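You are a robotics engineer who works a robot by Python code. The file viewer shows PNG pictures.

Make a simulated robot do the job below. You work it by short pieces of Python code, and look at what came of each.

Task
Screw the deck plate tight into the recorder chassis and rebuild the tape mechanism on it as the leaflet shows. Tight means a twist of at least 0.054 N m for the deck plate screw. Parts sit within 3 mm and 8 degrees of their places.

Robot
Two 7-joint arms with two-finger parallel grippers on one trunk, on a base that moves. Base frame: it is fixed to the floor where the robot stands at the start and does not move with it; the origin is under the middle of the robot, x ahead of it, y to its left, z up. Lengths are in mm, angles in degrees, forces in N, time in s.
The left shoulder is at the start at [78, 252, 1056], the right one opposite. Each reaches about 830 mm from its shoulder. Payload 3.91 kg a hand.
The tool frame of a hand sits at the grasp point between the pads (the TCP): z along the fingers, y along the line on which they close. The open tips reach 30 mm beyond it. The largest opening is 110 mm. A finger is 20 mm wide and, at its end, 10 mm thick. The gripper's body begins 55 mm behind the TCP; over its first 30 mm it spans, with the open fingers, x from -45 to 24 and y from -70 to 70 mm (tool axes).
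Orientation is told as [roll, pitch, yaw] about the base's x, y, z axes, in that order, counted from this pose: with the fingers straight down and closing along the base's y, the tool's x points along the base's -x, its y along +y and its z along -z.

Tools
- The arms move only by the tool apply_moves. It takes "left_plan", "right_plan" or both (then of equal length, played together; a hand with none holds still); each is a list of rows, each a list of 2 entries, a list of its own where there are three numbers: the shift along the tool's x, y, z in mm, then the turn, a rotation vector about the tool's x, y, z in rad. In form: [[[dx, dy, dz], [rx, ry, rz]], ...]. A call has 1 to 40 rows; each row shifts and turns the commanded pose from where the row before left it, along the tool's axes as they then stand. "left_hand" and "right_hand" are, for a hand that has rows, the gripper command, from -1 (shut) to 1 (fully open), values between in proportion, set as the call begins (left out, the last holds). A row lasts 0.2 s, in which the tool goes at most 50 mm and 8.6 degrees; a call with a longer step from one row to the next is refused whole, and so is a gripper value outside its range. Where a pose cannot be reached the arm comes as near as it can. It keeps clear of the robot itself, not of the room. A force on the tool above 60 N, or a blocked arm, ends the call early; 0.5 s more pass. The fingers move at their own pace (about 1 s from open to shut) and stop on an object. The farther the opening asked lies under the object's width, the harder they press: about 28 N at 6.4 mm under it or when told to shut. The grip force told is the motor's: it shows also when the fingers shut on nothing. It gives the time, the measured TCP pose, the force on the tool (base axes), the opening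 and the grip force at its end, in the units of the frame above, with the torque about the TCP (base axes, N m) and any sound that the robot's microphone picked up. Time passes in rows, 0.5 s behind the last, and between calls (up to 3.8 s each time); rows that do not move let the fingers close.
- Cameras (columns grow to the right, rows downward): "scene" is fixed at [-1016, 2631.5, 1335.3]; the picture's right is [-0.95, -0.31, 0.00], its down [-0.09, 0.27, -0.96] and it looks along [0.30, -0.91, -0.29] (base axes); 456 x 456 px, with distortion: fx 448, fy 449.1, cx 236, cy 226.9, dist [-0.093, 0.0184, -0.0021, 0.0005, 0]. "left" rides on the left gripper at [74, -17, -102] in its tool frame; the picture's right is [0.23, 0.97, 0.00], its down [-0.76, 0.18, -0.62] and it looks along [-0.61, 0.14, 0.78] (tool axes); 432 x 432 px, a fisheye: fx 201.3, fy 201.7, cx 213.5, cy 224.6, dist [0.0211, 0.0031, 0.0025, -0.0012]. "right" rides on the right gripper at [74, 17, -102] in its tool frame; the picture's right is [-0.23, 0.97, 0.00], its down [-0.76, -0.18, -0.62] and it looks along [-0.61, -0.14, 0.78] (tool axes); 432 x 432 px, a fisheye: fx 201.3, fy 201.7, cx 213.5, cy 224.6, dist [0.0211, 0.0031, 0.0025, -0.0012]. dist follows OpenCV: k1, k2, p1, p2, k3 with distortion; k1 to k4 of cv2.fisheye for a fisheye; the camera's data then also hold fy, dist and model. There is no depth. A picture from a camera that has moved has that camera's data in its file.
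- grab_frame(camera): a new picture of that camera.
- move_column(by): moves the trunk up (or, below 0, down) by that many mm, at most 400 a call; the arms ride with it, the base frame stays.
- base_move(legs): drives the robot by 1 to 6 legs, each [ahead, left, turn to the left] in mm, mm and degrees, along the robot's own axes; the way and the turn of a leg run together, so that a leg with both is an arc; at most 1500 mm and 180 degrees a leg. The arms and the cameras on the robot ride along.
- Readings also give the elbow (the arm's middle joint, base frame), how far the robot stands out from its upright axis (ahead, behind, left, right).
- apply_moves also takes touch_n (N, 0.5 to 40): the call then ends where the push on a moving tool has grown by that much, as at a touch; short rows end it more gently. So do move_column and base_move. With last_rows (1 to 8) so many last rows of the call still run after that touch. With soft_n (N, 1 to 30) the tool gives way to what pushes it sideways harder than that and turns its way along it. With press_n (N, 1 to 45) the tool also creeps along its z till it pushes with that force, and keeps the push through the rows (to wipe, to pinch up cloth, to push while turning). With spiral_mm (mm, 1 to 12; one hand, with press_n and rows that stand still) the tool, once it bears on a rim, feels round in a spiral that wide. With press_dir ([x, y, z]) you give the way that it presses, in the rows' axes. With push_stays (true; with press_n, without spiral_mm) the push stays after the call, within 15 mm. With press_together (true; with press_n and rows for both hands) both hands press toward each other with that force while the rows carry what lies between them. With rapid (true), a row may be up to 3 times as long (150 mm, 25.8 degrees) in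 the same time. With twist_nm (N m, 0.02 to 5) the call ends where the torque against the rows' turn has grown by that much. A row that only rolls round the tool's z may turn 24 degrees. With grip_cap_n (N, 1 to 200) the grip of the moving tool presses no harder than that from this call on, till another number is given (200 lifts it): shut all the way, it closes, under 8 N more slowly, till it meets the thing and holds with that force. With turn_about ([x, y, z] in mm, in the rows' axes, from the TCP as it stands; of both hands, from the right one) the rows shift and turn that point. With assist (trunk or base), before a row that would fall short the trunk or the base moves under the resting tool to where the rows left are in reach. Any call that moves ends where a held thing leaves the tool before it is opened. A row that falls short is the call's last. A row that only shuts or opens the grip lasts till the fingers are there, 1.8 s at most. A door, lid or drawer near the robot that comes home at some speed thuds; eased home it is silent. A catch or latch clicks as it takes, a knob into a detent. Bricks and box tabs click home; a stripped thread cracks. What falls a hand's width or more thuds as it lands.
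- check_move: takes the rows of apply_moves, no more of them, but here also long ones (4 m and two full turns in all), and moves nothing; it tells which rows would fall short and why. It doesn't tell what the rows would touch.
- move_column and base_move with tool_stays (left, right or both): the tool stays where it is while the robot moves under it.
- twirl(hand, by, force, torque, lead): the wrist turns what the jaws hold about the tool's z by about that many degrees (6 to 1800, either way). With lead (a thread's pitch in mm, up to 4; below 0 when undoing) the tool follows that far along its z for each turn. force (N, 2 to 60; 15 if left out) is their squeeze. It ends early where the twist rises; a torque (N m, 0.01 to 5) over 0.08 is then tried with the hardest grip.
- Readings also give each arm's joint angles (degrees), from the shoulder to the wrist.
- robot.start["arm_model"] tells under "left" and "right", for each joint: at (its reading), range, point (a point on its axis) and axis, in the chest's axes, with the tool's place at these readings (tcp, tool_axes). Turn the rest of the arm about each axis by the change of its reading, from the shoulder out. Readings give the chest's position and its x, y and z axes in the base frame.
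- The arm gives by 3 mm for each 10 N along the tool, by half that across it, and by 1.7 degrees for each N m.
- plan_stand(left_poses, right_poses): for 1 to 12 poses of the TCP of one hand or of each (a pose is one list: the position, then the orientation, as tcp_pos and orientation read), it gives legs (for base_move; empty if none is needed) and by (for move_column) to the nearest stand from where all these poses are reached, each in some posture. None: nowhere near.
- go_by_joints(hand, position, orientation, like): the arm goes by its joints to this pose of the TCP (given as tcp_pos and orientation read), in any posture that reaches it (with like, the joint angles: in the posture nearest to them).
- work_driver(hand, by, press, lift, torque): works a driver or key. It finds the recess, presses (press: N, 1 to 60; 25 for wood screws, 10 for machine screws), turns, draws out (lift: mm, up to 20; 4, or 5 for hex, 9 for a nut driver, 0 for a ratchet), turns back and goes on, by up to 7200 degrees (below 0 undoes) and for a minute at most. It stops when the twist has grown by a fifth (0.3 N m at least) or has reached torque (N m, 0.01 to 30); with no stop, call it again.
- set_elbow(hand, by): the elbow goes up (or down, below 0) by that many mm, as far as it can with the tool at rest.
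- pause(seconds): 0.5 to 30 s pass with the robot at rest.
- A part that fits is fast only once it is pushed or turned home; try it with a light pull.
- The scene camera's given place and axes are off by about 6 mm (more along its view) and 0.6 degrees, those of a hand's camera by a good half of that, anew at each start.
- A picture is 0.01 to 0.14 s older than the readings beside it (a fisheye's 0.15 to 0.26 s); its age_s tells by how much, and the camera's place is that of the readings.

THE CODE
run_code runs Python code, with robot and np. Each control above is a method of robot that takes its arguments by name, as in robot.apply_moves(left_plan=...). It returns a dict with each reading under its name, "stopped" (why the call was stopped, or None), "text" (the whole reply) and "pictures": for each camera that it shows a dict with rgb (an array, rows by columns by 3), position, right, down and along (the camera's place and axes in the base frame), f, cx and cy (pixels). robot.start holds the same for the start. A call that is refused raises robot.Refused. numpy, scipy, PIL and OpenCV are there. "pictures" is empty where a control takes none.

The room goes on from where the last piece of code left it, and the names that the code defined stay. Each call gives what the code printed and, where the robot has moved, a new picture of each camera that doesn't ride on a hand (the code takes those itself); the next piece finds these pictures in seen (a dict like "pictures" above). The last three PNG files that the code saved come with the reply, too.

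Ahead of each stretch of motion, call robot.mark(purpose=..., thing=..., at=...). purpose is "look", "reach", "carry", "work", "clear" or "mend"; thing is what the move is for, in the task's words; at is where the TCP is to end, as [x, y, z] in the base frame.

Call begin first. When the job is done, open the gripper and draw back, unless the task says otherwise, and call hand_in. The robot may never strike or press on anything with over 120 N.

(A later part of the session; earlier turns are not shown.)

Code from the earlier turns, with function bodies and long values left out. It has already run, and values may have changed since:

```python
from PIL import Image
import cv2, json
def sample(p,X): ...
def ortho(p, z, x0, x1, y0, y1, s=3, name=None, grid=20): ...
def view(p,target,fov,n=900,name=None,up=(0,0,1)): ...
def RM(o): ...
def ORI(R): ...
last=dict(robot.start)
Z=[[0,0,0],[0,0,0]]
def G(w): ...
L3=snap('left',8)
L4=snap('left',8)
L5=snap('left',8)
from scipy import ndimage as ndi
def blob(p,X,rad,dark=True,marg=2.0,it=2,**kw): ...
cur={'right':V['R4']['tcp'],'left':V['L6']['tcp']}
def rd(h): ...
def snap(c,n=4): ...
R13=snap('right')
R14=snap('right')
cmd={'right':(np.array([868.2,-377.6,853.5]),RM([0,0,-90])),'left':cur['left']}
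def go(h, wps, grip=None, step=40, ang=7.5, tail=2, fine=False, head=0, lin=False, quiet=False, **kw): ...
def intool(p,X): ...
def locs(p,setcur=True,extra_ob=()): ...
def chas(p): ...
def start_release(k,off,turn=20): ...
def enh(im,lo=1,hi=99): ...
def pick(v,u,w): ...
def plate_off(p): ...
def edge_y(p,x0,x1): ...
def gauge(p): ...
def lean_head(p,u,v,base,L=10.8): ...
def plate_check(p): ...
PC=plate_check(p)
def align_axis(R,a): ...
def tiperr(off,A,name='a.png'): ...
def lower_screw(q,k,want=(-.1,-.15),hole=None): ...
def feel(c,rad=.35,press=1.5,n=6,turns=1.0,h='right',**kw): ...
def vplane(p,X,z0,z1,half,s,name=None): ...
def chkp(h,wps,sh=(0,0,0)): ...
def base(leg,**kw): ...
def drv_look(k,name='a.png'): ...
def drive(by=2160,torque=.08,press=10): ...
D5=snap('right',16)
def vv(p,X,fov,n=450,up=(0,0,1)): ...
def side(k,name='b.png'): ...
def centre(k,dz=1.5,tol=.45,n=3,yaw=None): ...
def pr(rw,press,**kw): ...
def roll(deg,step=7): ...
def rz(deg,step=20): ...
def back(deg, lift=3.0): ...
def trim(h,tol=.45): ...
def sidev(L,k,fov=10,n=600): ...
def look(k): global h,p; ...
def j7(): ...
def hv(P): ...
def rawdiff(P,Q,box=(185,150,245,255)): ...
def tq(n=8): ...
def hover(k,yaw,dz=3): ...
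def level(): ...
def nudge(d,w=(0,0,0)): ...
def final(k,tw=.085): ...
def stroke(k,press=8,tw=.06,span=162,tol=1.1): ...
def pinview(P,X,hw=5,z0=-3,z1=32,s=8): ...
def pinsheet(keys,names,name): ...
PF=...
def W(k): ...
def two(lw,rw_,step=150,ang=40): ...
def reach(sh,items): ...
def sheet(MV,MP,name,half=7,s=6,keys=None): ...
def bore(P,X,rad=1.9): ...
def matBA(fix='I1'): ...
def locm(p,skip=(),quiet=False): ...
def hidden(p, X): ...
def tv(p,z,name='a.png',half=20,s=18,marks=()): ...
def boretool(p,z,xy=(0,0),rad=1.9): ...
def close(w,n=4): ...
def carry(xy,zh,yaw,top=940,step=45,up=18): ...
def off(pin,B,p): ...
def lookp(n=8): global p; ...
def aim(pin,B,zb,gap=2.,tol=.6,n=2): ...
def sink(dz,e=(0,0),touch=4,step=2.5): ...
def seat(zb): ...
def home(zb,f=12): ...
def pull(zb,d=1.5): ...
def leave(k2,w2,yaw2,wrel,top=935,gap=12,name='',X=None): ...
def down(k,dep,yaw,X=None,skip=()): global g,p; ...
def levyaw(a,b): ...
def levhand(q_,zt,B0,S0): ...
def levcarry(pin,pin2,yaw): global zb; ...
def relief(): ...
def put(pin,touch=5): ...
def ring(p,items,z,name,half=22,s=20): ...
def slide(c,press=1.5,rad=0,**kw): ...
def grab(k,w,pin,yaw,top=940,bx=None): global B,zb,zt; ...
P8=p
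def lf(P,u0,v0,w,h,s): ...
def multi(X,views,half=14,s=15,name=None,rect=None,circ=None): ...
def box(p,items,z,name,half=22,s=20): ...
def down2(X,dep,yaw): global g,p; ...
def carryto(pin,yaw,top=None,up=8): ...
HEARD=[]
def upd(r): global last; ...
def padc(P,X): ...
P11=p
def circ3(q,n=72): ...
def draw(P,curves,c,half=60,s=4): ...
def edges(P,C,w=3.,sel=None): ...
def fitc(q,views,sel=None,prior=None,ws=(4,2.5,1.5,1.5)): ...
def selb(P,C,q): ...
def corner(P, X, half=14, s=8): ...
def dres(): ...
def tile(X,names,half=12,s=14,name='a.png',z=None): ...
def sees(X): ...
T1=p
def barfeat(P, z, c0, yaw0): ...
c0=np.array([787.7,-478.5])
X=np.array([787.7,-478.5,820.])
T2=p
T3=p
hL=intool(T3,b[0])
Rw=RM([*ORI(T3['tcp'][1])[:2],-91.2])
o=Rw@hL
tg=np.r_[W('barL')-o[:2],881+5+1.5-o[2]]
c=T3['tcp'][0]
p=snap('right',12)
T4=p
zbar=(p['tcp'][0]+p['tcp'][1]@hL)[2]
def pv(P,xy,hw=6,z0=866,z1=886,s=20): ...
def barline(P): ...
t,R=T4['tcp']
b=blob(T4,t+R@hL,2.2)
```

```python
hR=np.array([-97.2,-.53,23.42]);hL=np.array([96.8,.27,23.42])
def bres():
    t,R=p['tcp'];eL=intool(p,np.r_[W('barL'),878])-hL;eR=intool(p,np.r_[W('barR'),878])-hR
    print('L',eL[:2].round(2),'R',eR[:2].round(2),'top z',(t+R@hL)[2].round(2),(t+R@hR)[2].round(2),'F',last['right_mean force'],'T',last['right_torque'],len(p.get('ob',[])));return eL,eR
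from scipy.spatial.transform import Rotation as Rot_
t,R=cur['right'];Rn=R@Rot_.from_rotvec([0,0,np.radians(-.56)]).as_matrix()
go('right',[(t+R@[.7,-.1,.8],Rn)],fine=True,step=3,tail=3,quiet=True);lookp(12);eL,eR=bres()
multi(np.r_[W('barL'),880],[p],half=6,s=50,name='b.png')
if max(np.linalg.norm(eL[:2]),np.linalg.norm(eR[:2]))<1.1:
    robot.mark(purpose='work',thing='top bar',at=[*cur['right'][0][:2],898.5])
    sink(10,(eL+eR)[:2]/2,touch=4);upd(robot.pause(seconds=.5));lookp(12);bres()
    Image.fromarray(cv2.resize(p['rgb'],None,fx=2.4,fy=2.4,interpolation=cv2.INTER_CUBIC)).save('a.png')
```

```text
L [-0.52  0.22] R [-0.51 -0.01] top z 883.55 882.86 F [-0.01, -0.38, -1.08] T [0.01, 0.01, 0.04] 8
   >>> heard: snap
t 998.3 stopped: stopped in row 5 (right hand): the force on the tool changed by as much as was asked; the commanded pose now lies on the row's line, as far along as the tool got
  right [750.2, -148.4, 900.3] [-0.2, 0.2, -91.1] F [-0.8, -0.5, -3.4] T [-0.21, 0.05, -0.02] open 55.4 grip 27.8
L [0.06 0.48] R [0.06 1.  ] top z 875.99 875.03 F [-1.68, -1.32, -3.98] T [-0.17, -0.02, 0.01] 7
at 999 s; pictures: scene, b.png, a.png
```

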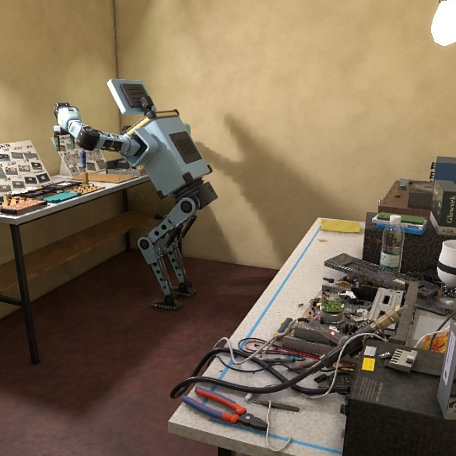

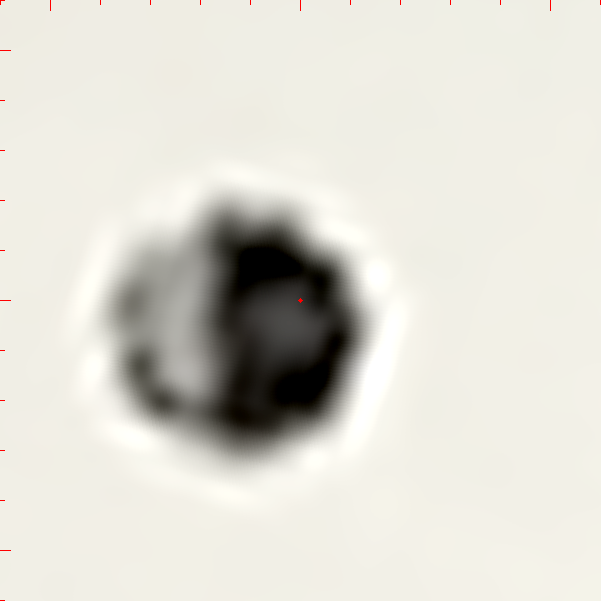

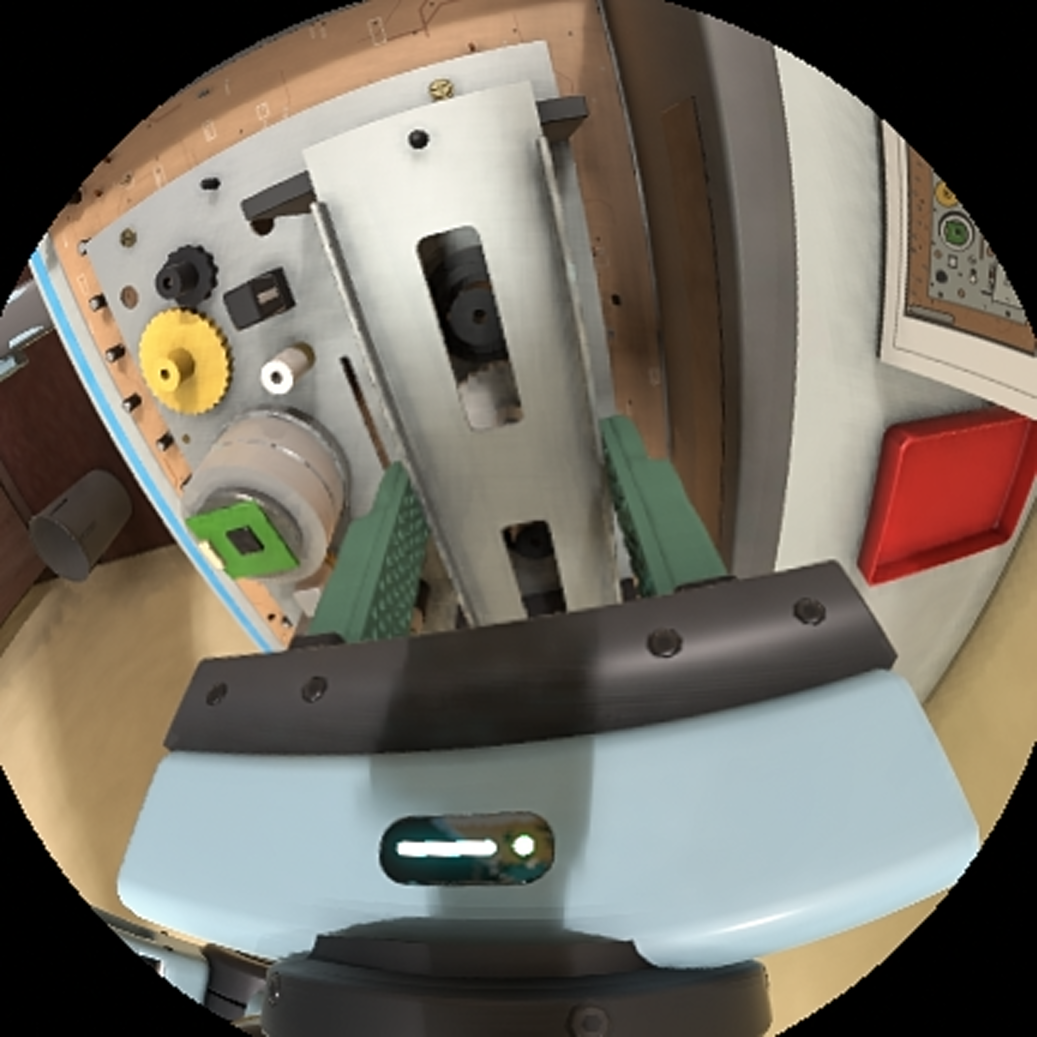

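```python
r=pr([Z]*5,12);upd(robot.pause(seconds=.5));lookp(12);bres()
Fz=last['right_mean force'][2]
d=Fz/3.0+1.3
r=upd(robot.apply_moves(right_plan=[[[0,0,-d/2],[0,0,0]]]*2+[Z]*3));cmd['right']=cur['right']=rd('right');print('pull',r['right_mean force'])
lookp(12);bres();T5=p
```

```text
t 1000.0 stopped: None
  right [750.2, -148.4, 900.3] [-0.2, 0.1, -91.1] F [-3.3, -4.5, 9.0] T [0.01, 0.15, 0.01] open 55.4 grip 27.1
  mean [-3.39, -4.55, 10.45] j7 -37.2
L [-0.01  0.45] R [-0.01  0.98] top z 875.83 875.14 F [-3.18, -4.98, 9.82] T [0.02, 0.17, 0.02] 7
pull [-2.98, -3.87, 1.49]
L [-0.01  0.46] R [-0.01  0.99] top z 875.82 875.13 F [-2.98, -3.87, 1.49] T [0.03, -0.1, 0.03] 7
at 1002 s; pictures: scene
```

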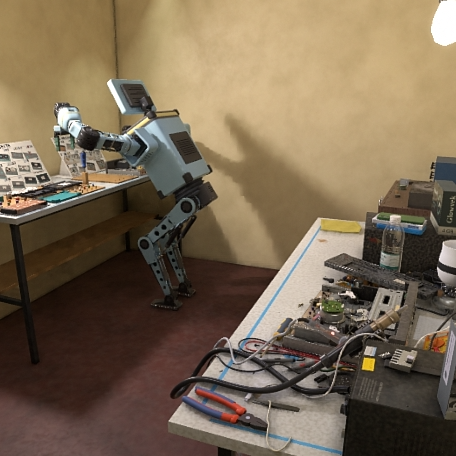

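```python
r=upd(robot.apply_moves(right_plan=[[[0,0,-2.2],[0,0,0]]]+[Z]*3));cmd['right']=cur['right']=rd('right');print('pull',r['right_mean force'])
lookp(12);bres()
t,R=p['tcp']
if (t+R@hL)[2]<876.5:
    c=cur['right'][0].copy();Rw=RM([0,0,-91.2]);end=np.array([680,-215,1020.])
    robot.mark(purpose='clear',thing='top bar',at=list(end))
    go('right',[(c+[0,0,34],None)],grip=G(68),head=2,step=25,tail=0,quiet=True)
    go('right',[(c+[-20,-18,78],Rw),(end,Rw)],grip=1,step=35,tail=3)
    p=snap('right',12);T6=p
    Image.fromarray(cv2.resize(p['rgb'],None,fx=2.4,fy=2.4,interpolation=cv2.INTER_CUBIC)).save('a.png')
    Image.fromarray(enh(ortho(p,850,580,820,-300,0,s=4))).save('b.png')
```

```text
pull [-2.5, -3.33, -2.7]
L [-0.    0.48] R [-0.    1.01] top z 875.74 875.09 F [-2.5, -3.33, -2.7] T [0.14, -0.2, -0.02] 7
t 1007.6 right [680.1, -215.7, 1019.3] [-0.2, 0.1, -91.1] err [ 0.1 -0.7 -0.7] F [-0.17, -0.1, 0.04] T [-0.01, 0.01, -0.02] open 110.0 grip 0.1 elb [473.1, -404.2, 1083.0]
at 1008 s; pictures: scene, a.png, b.png
```

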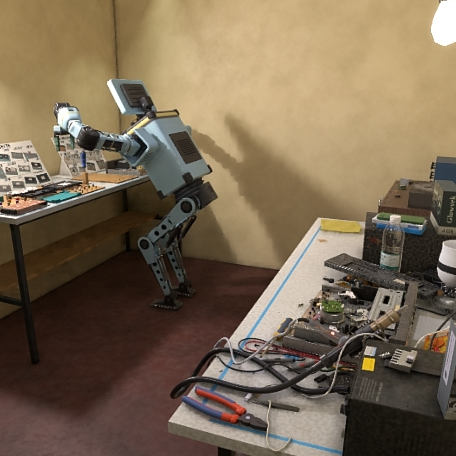

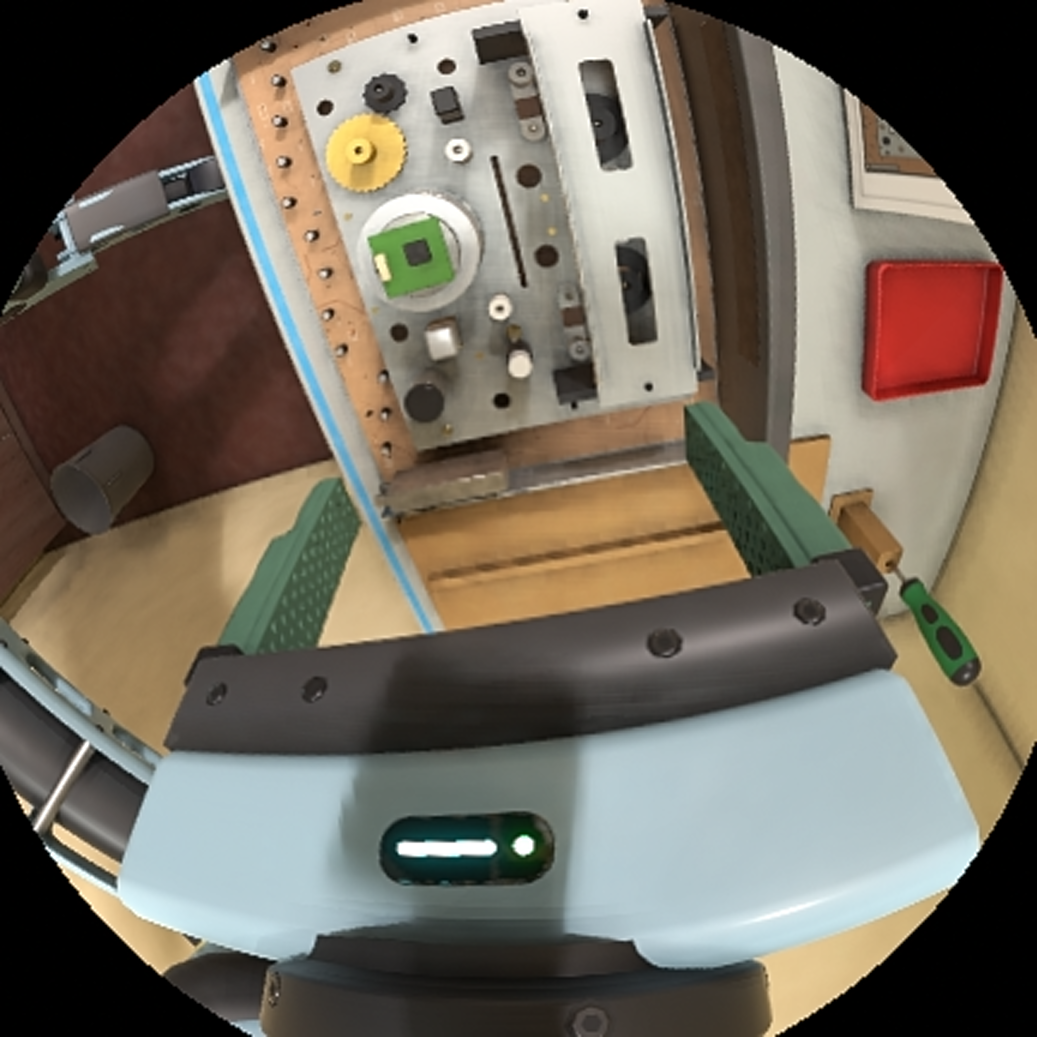

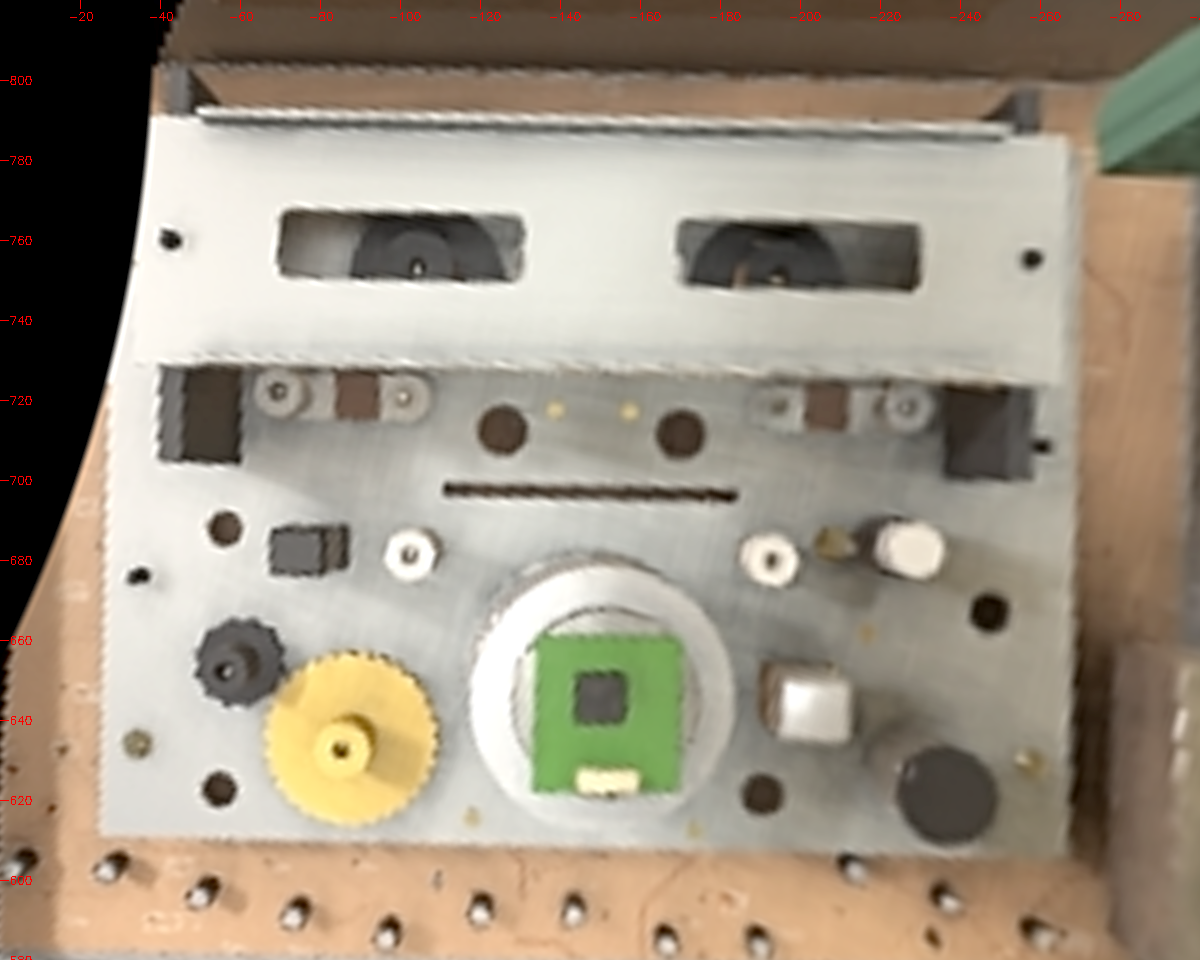

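```python
for P in (L3,L4,L5):print(P['position'].round(0))
Image.fromarray(lf(L3,-10,-10,470,320,3)).save('a.png')
Image.fromarray(np.vstack([lf(L5,230,150,230,160,5)])).save('b.png')
locs(T6,setcur=False)
ims=[enh(view(T6,np.r_[W(k),877],7,n=400)['rgb']) for k in('barL','barR')]
for im in ims:cv2.circle(im,(200,200),2,(255,0,0),-1)
Image.fromarray(np.hstack(ims)).save('c.png')
print(HEARD)
```

```text
[885. 102. 975.]
[888. -62. 979.]
[847. -54. 937.]
loc 11 med 0.18 d [-0.6   0.72  0.42  0.01 -0.03  0.03] tcp [ 680.38 -214.7  1019.74] [ -0.1    0.21 -91.05]
[(927.5, 'heard: snap'), (961.5, 'heard: snap'), (981.5, 'heard: snap'), (998.3, 'heard: snap')]
at 1008 s; pictures: a.png, b.png, c.png
```

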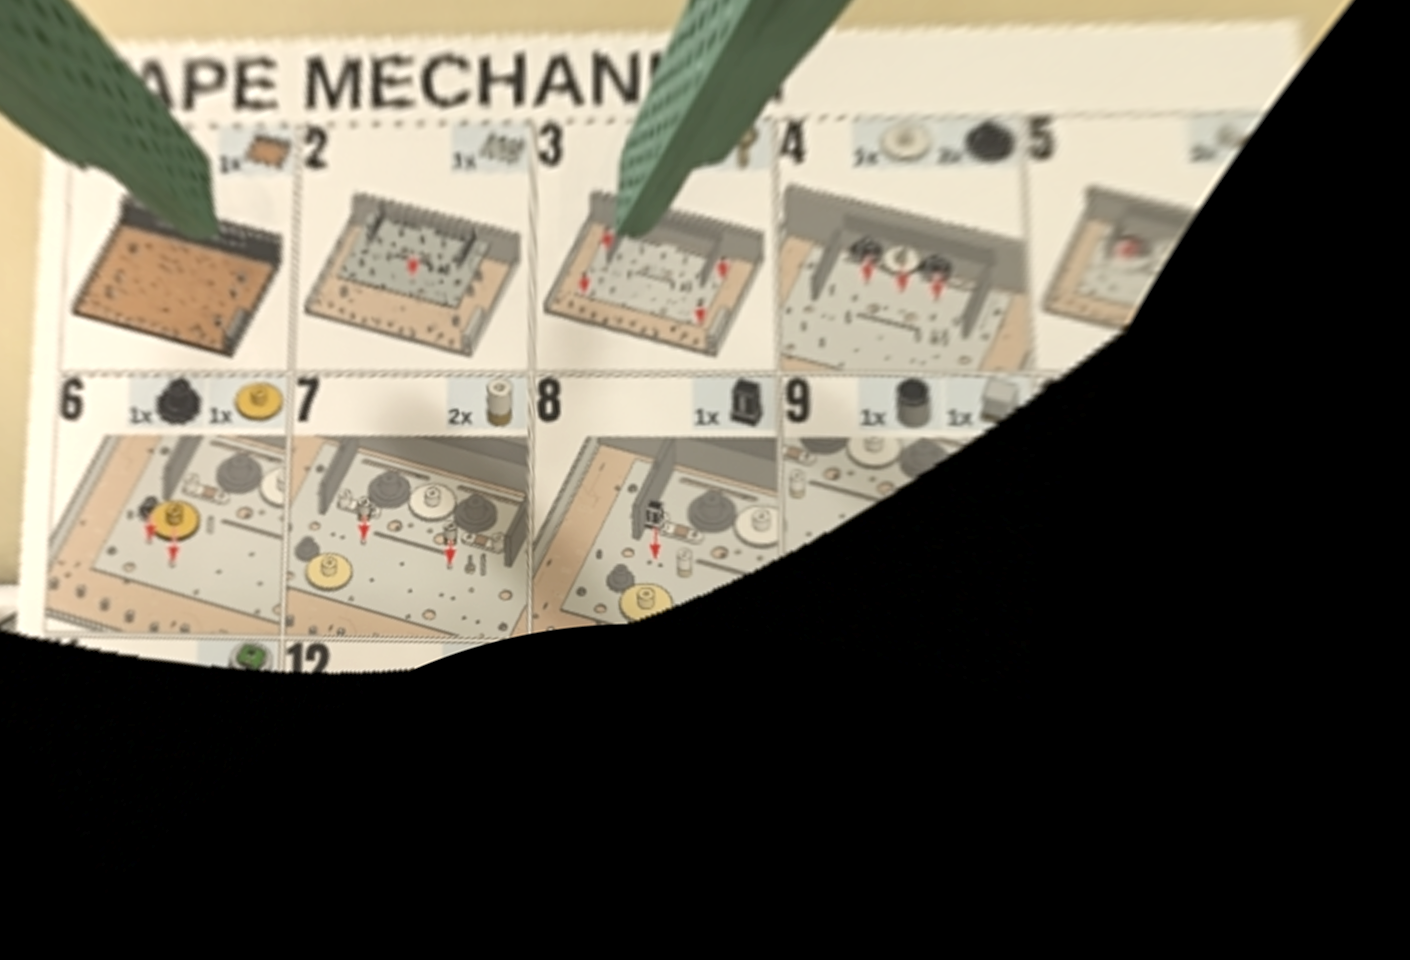

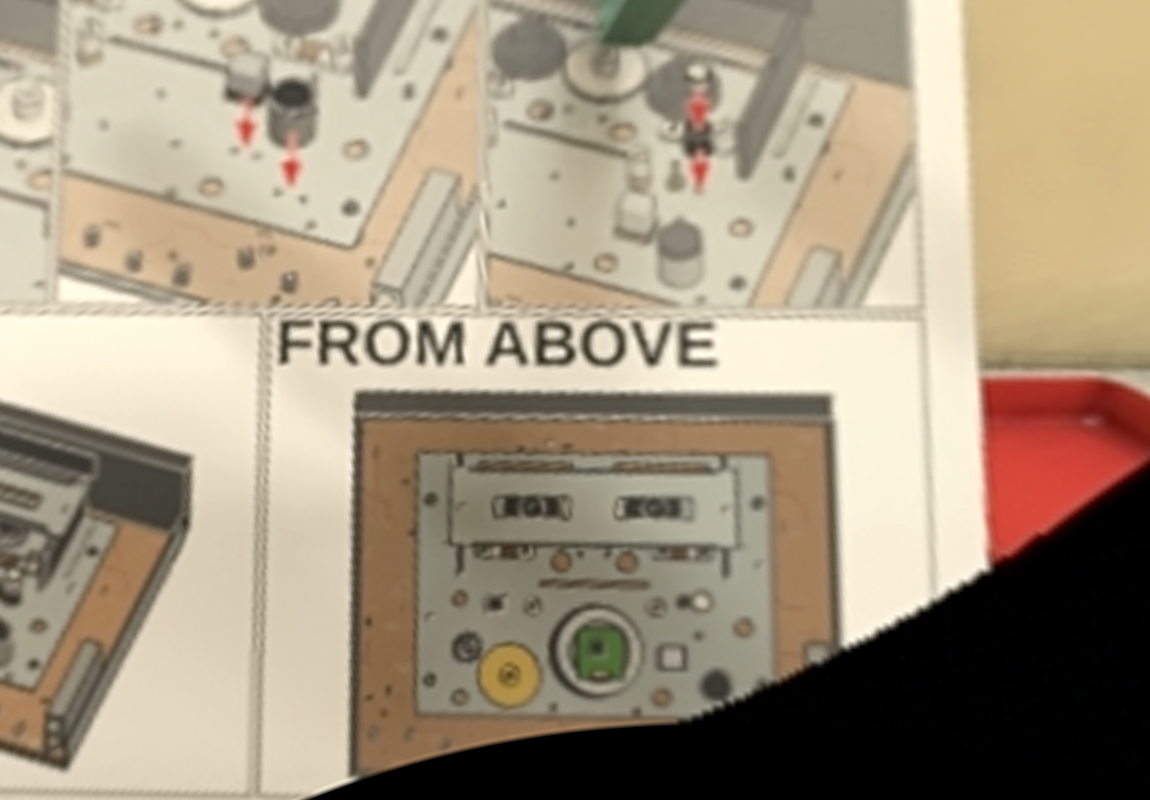

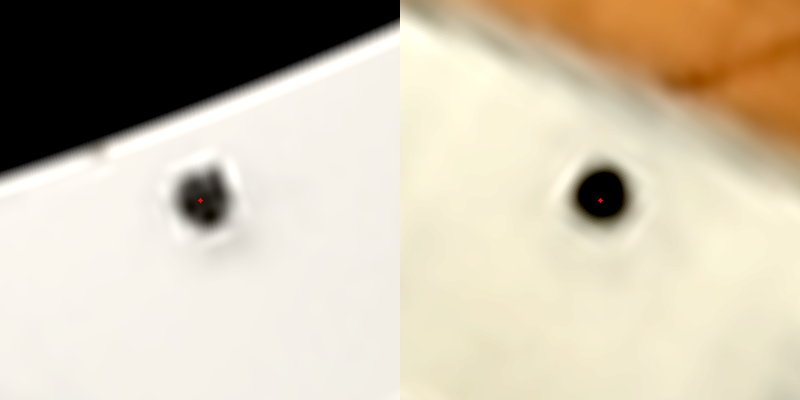

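Request:
hand_in()

```text
Handed in.
```

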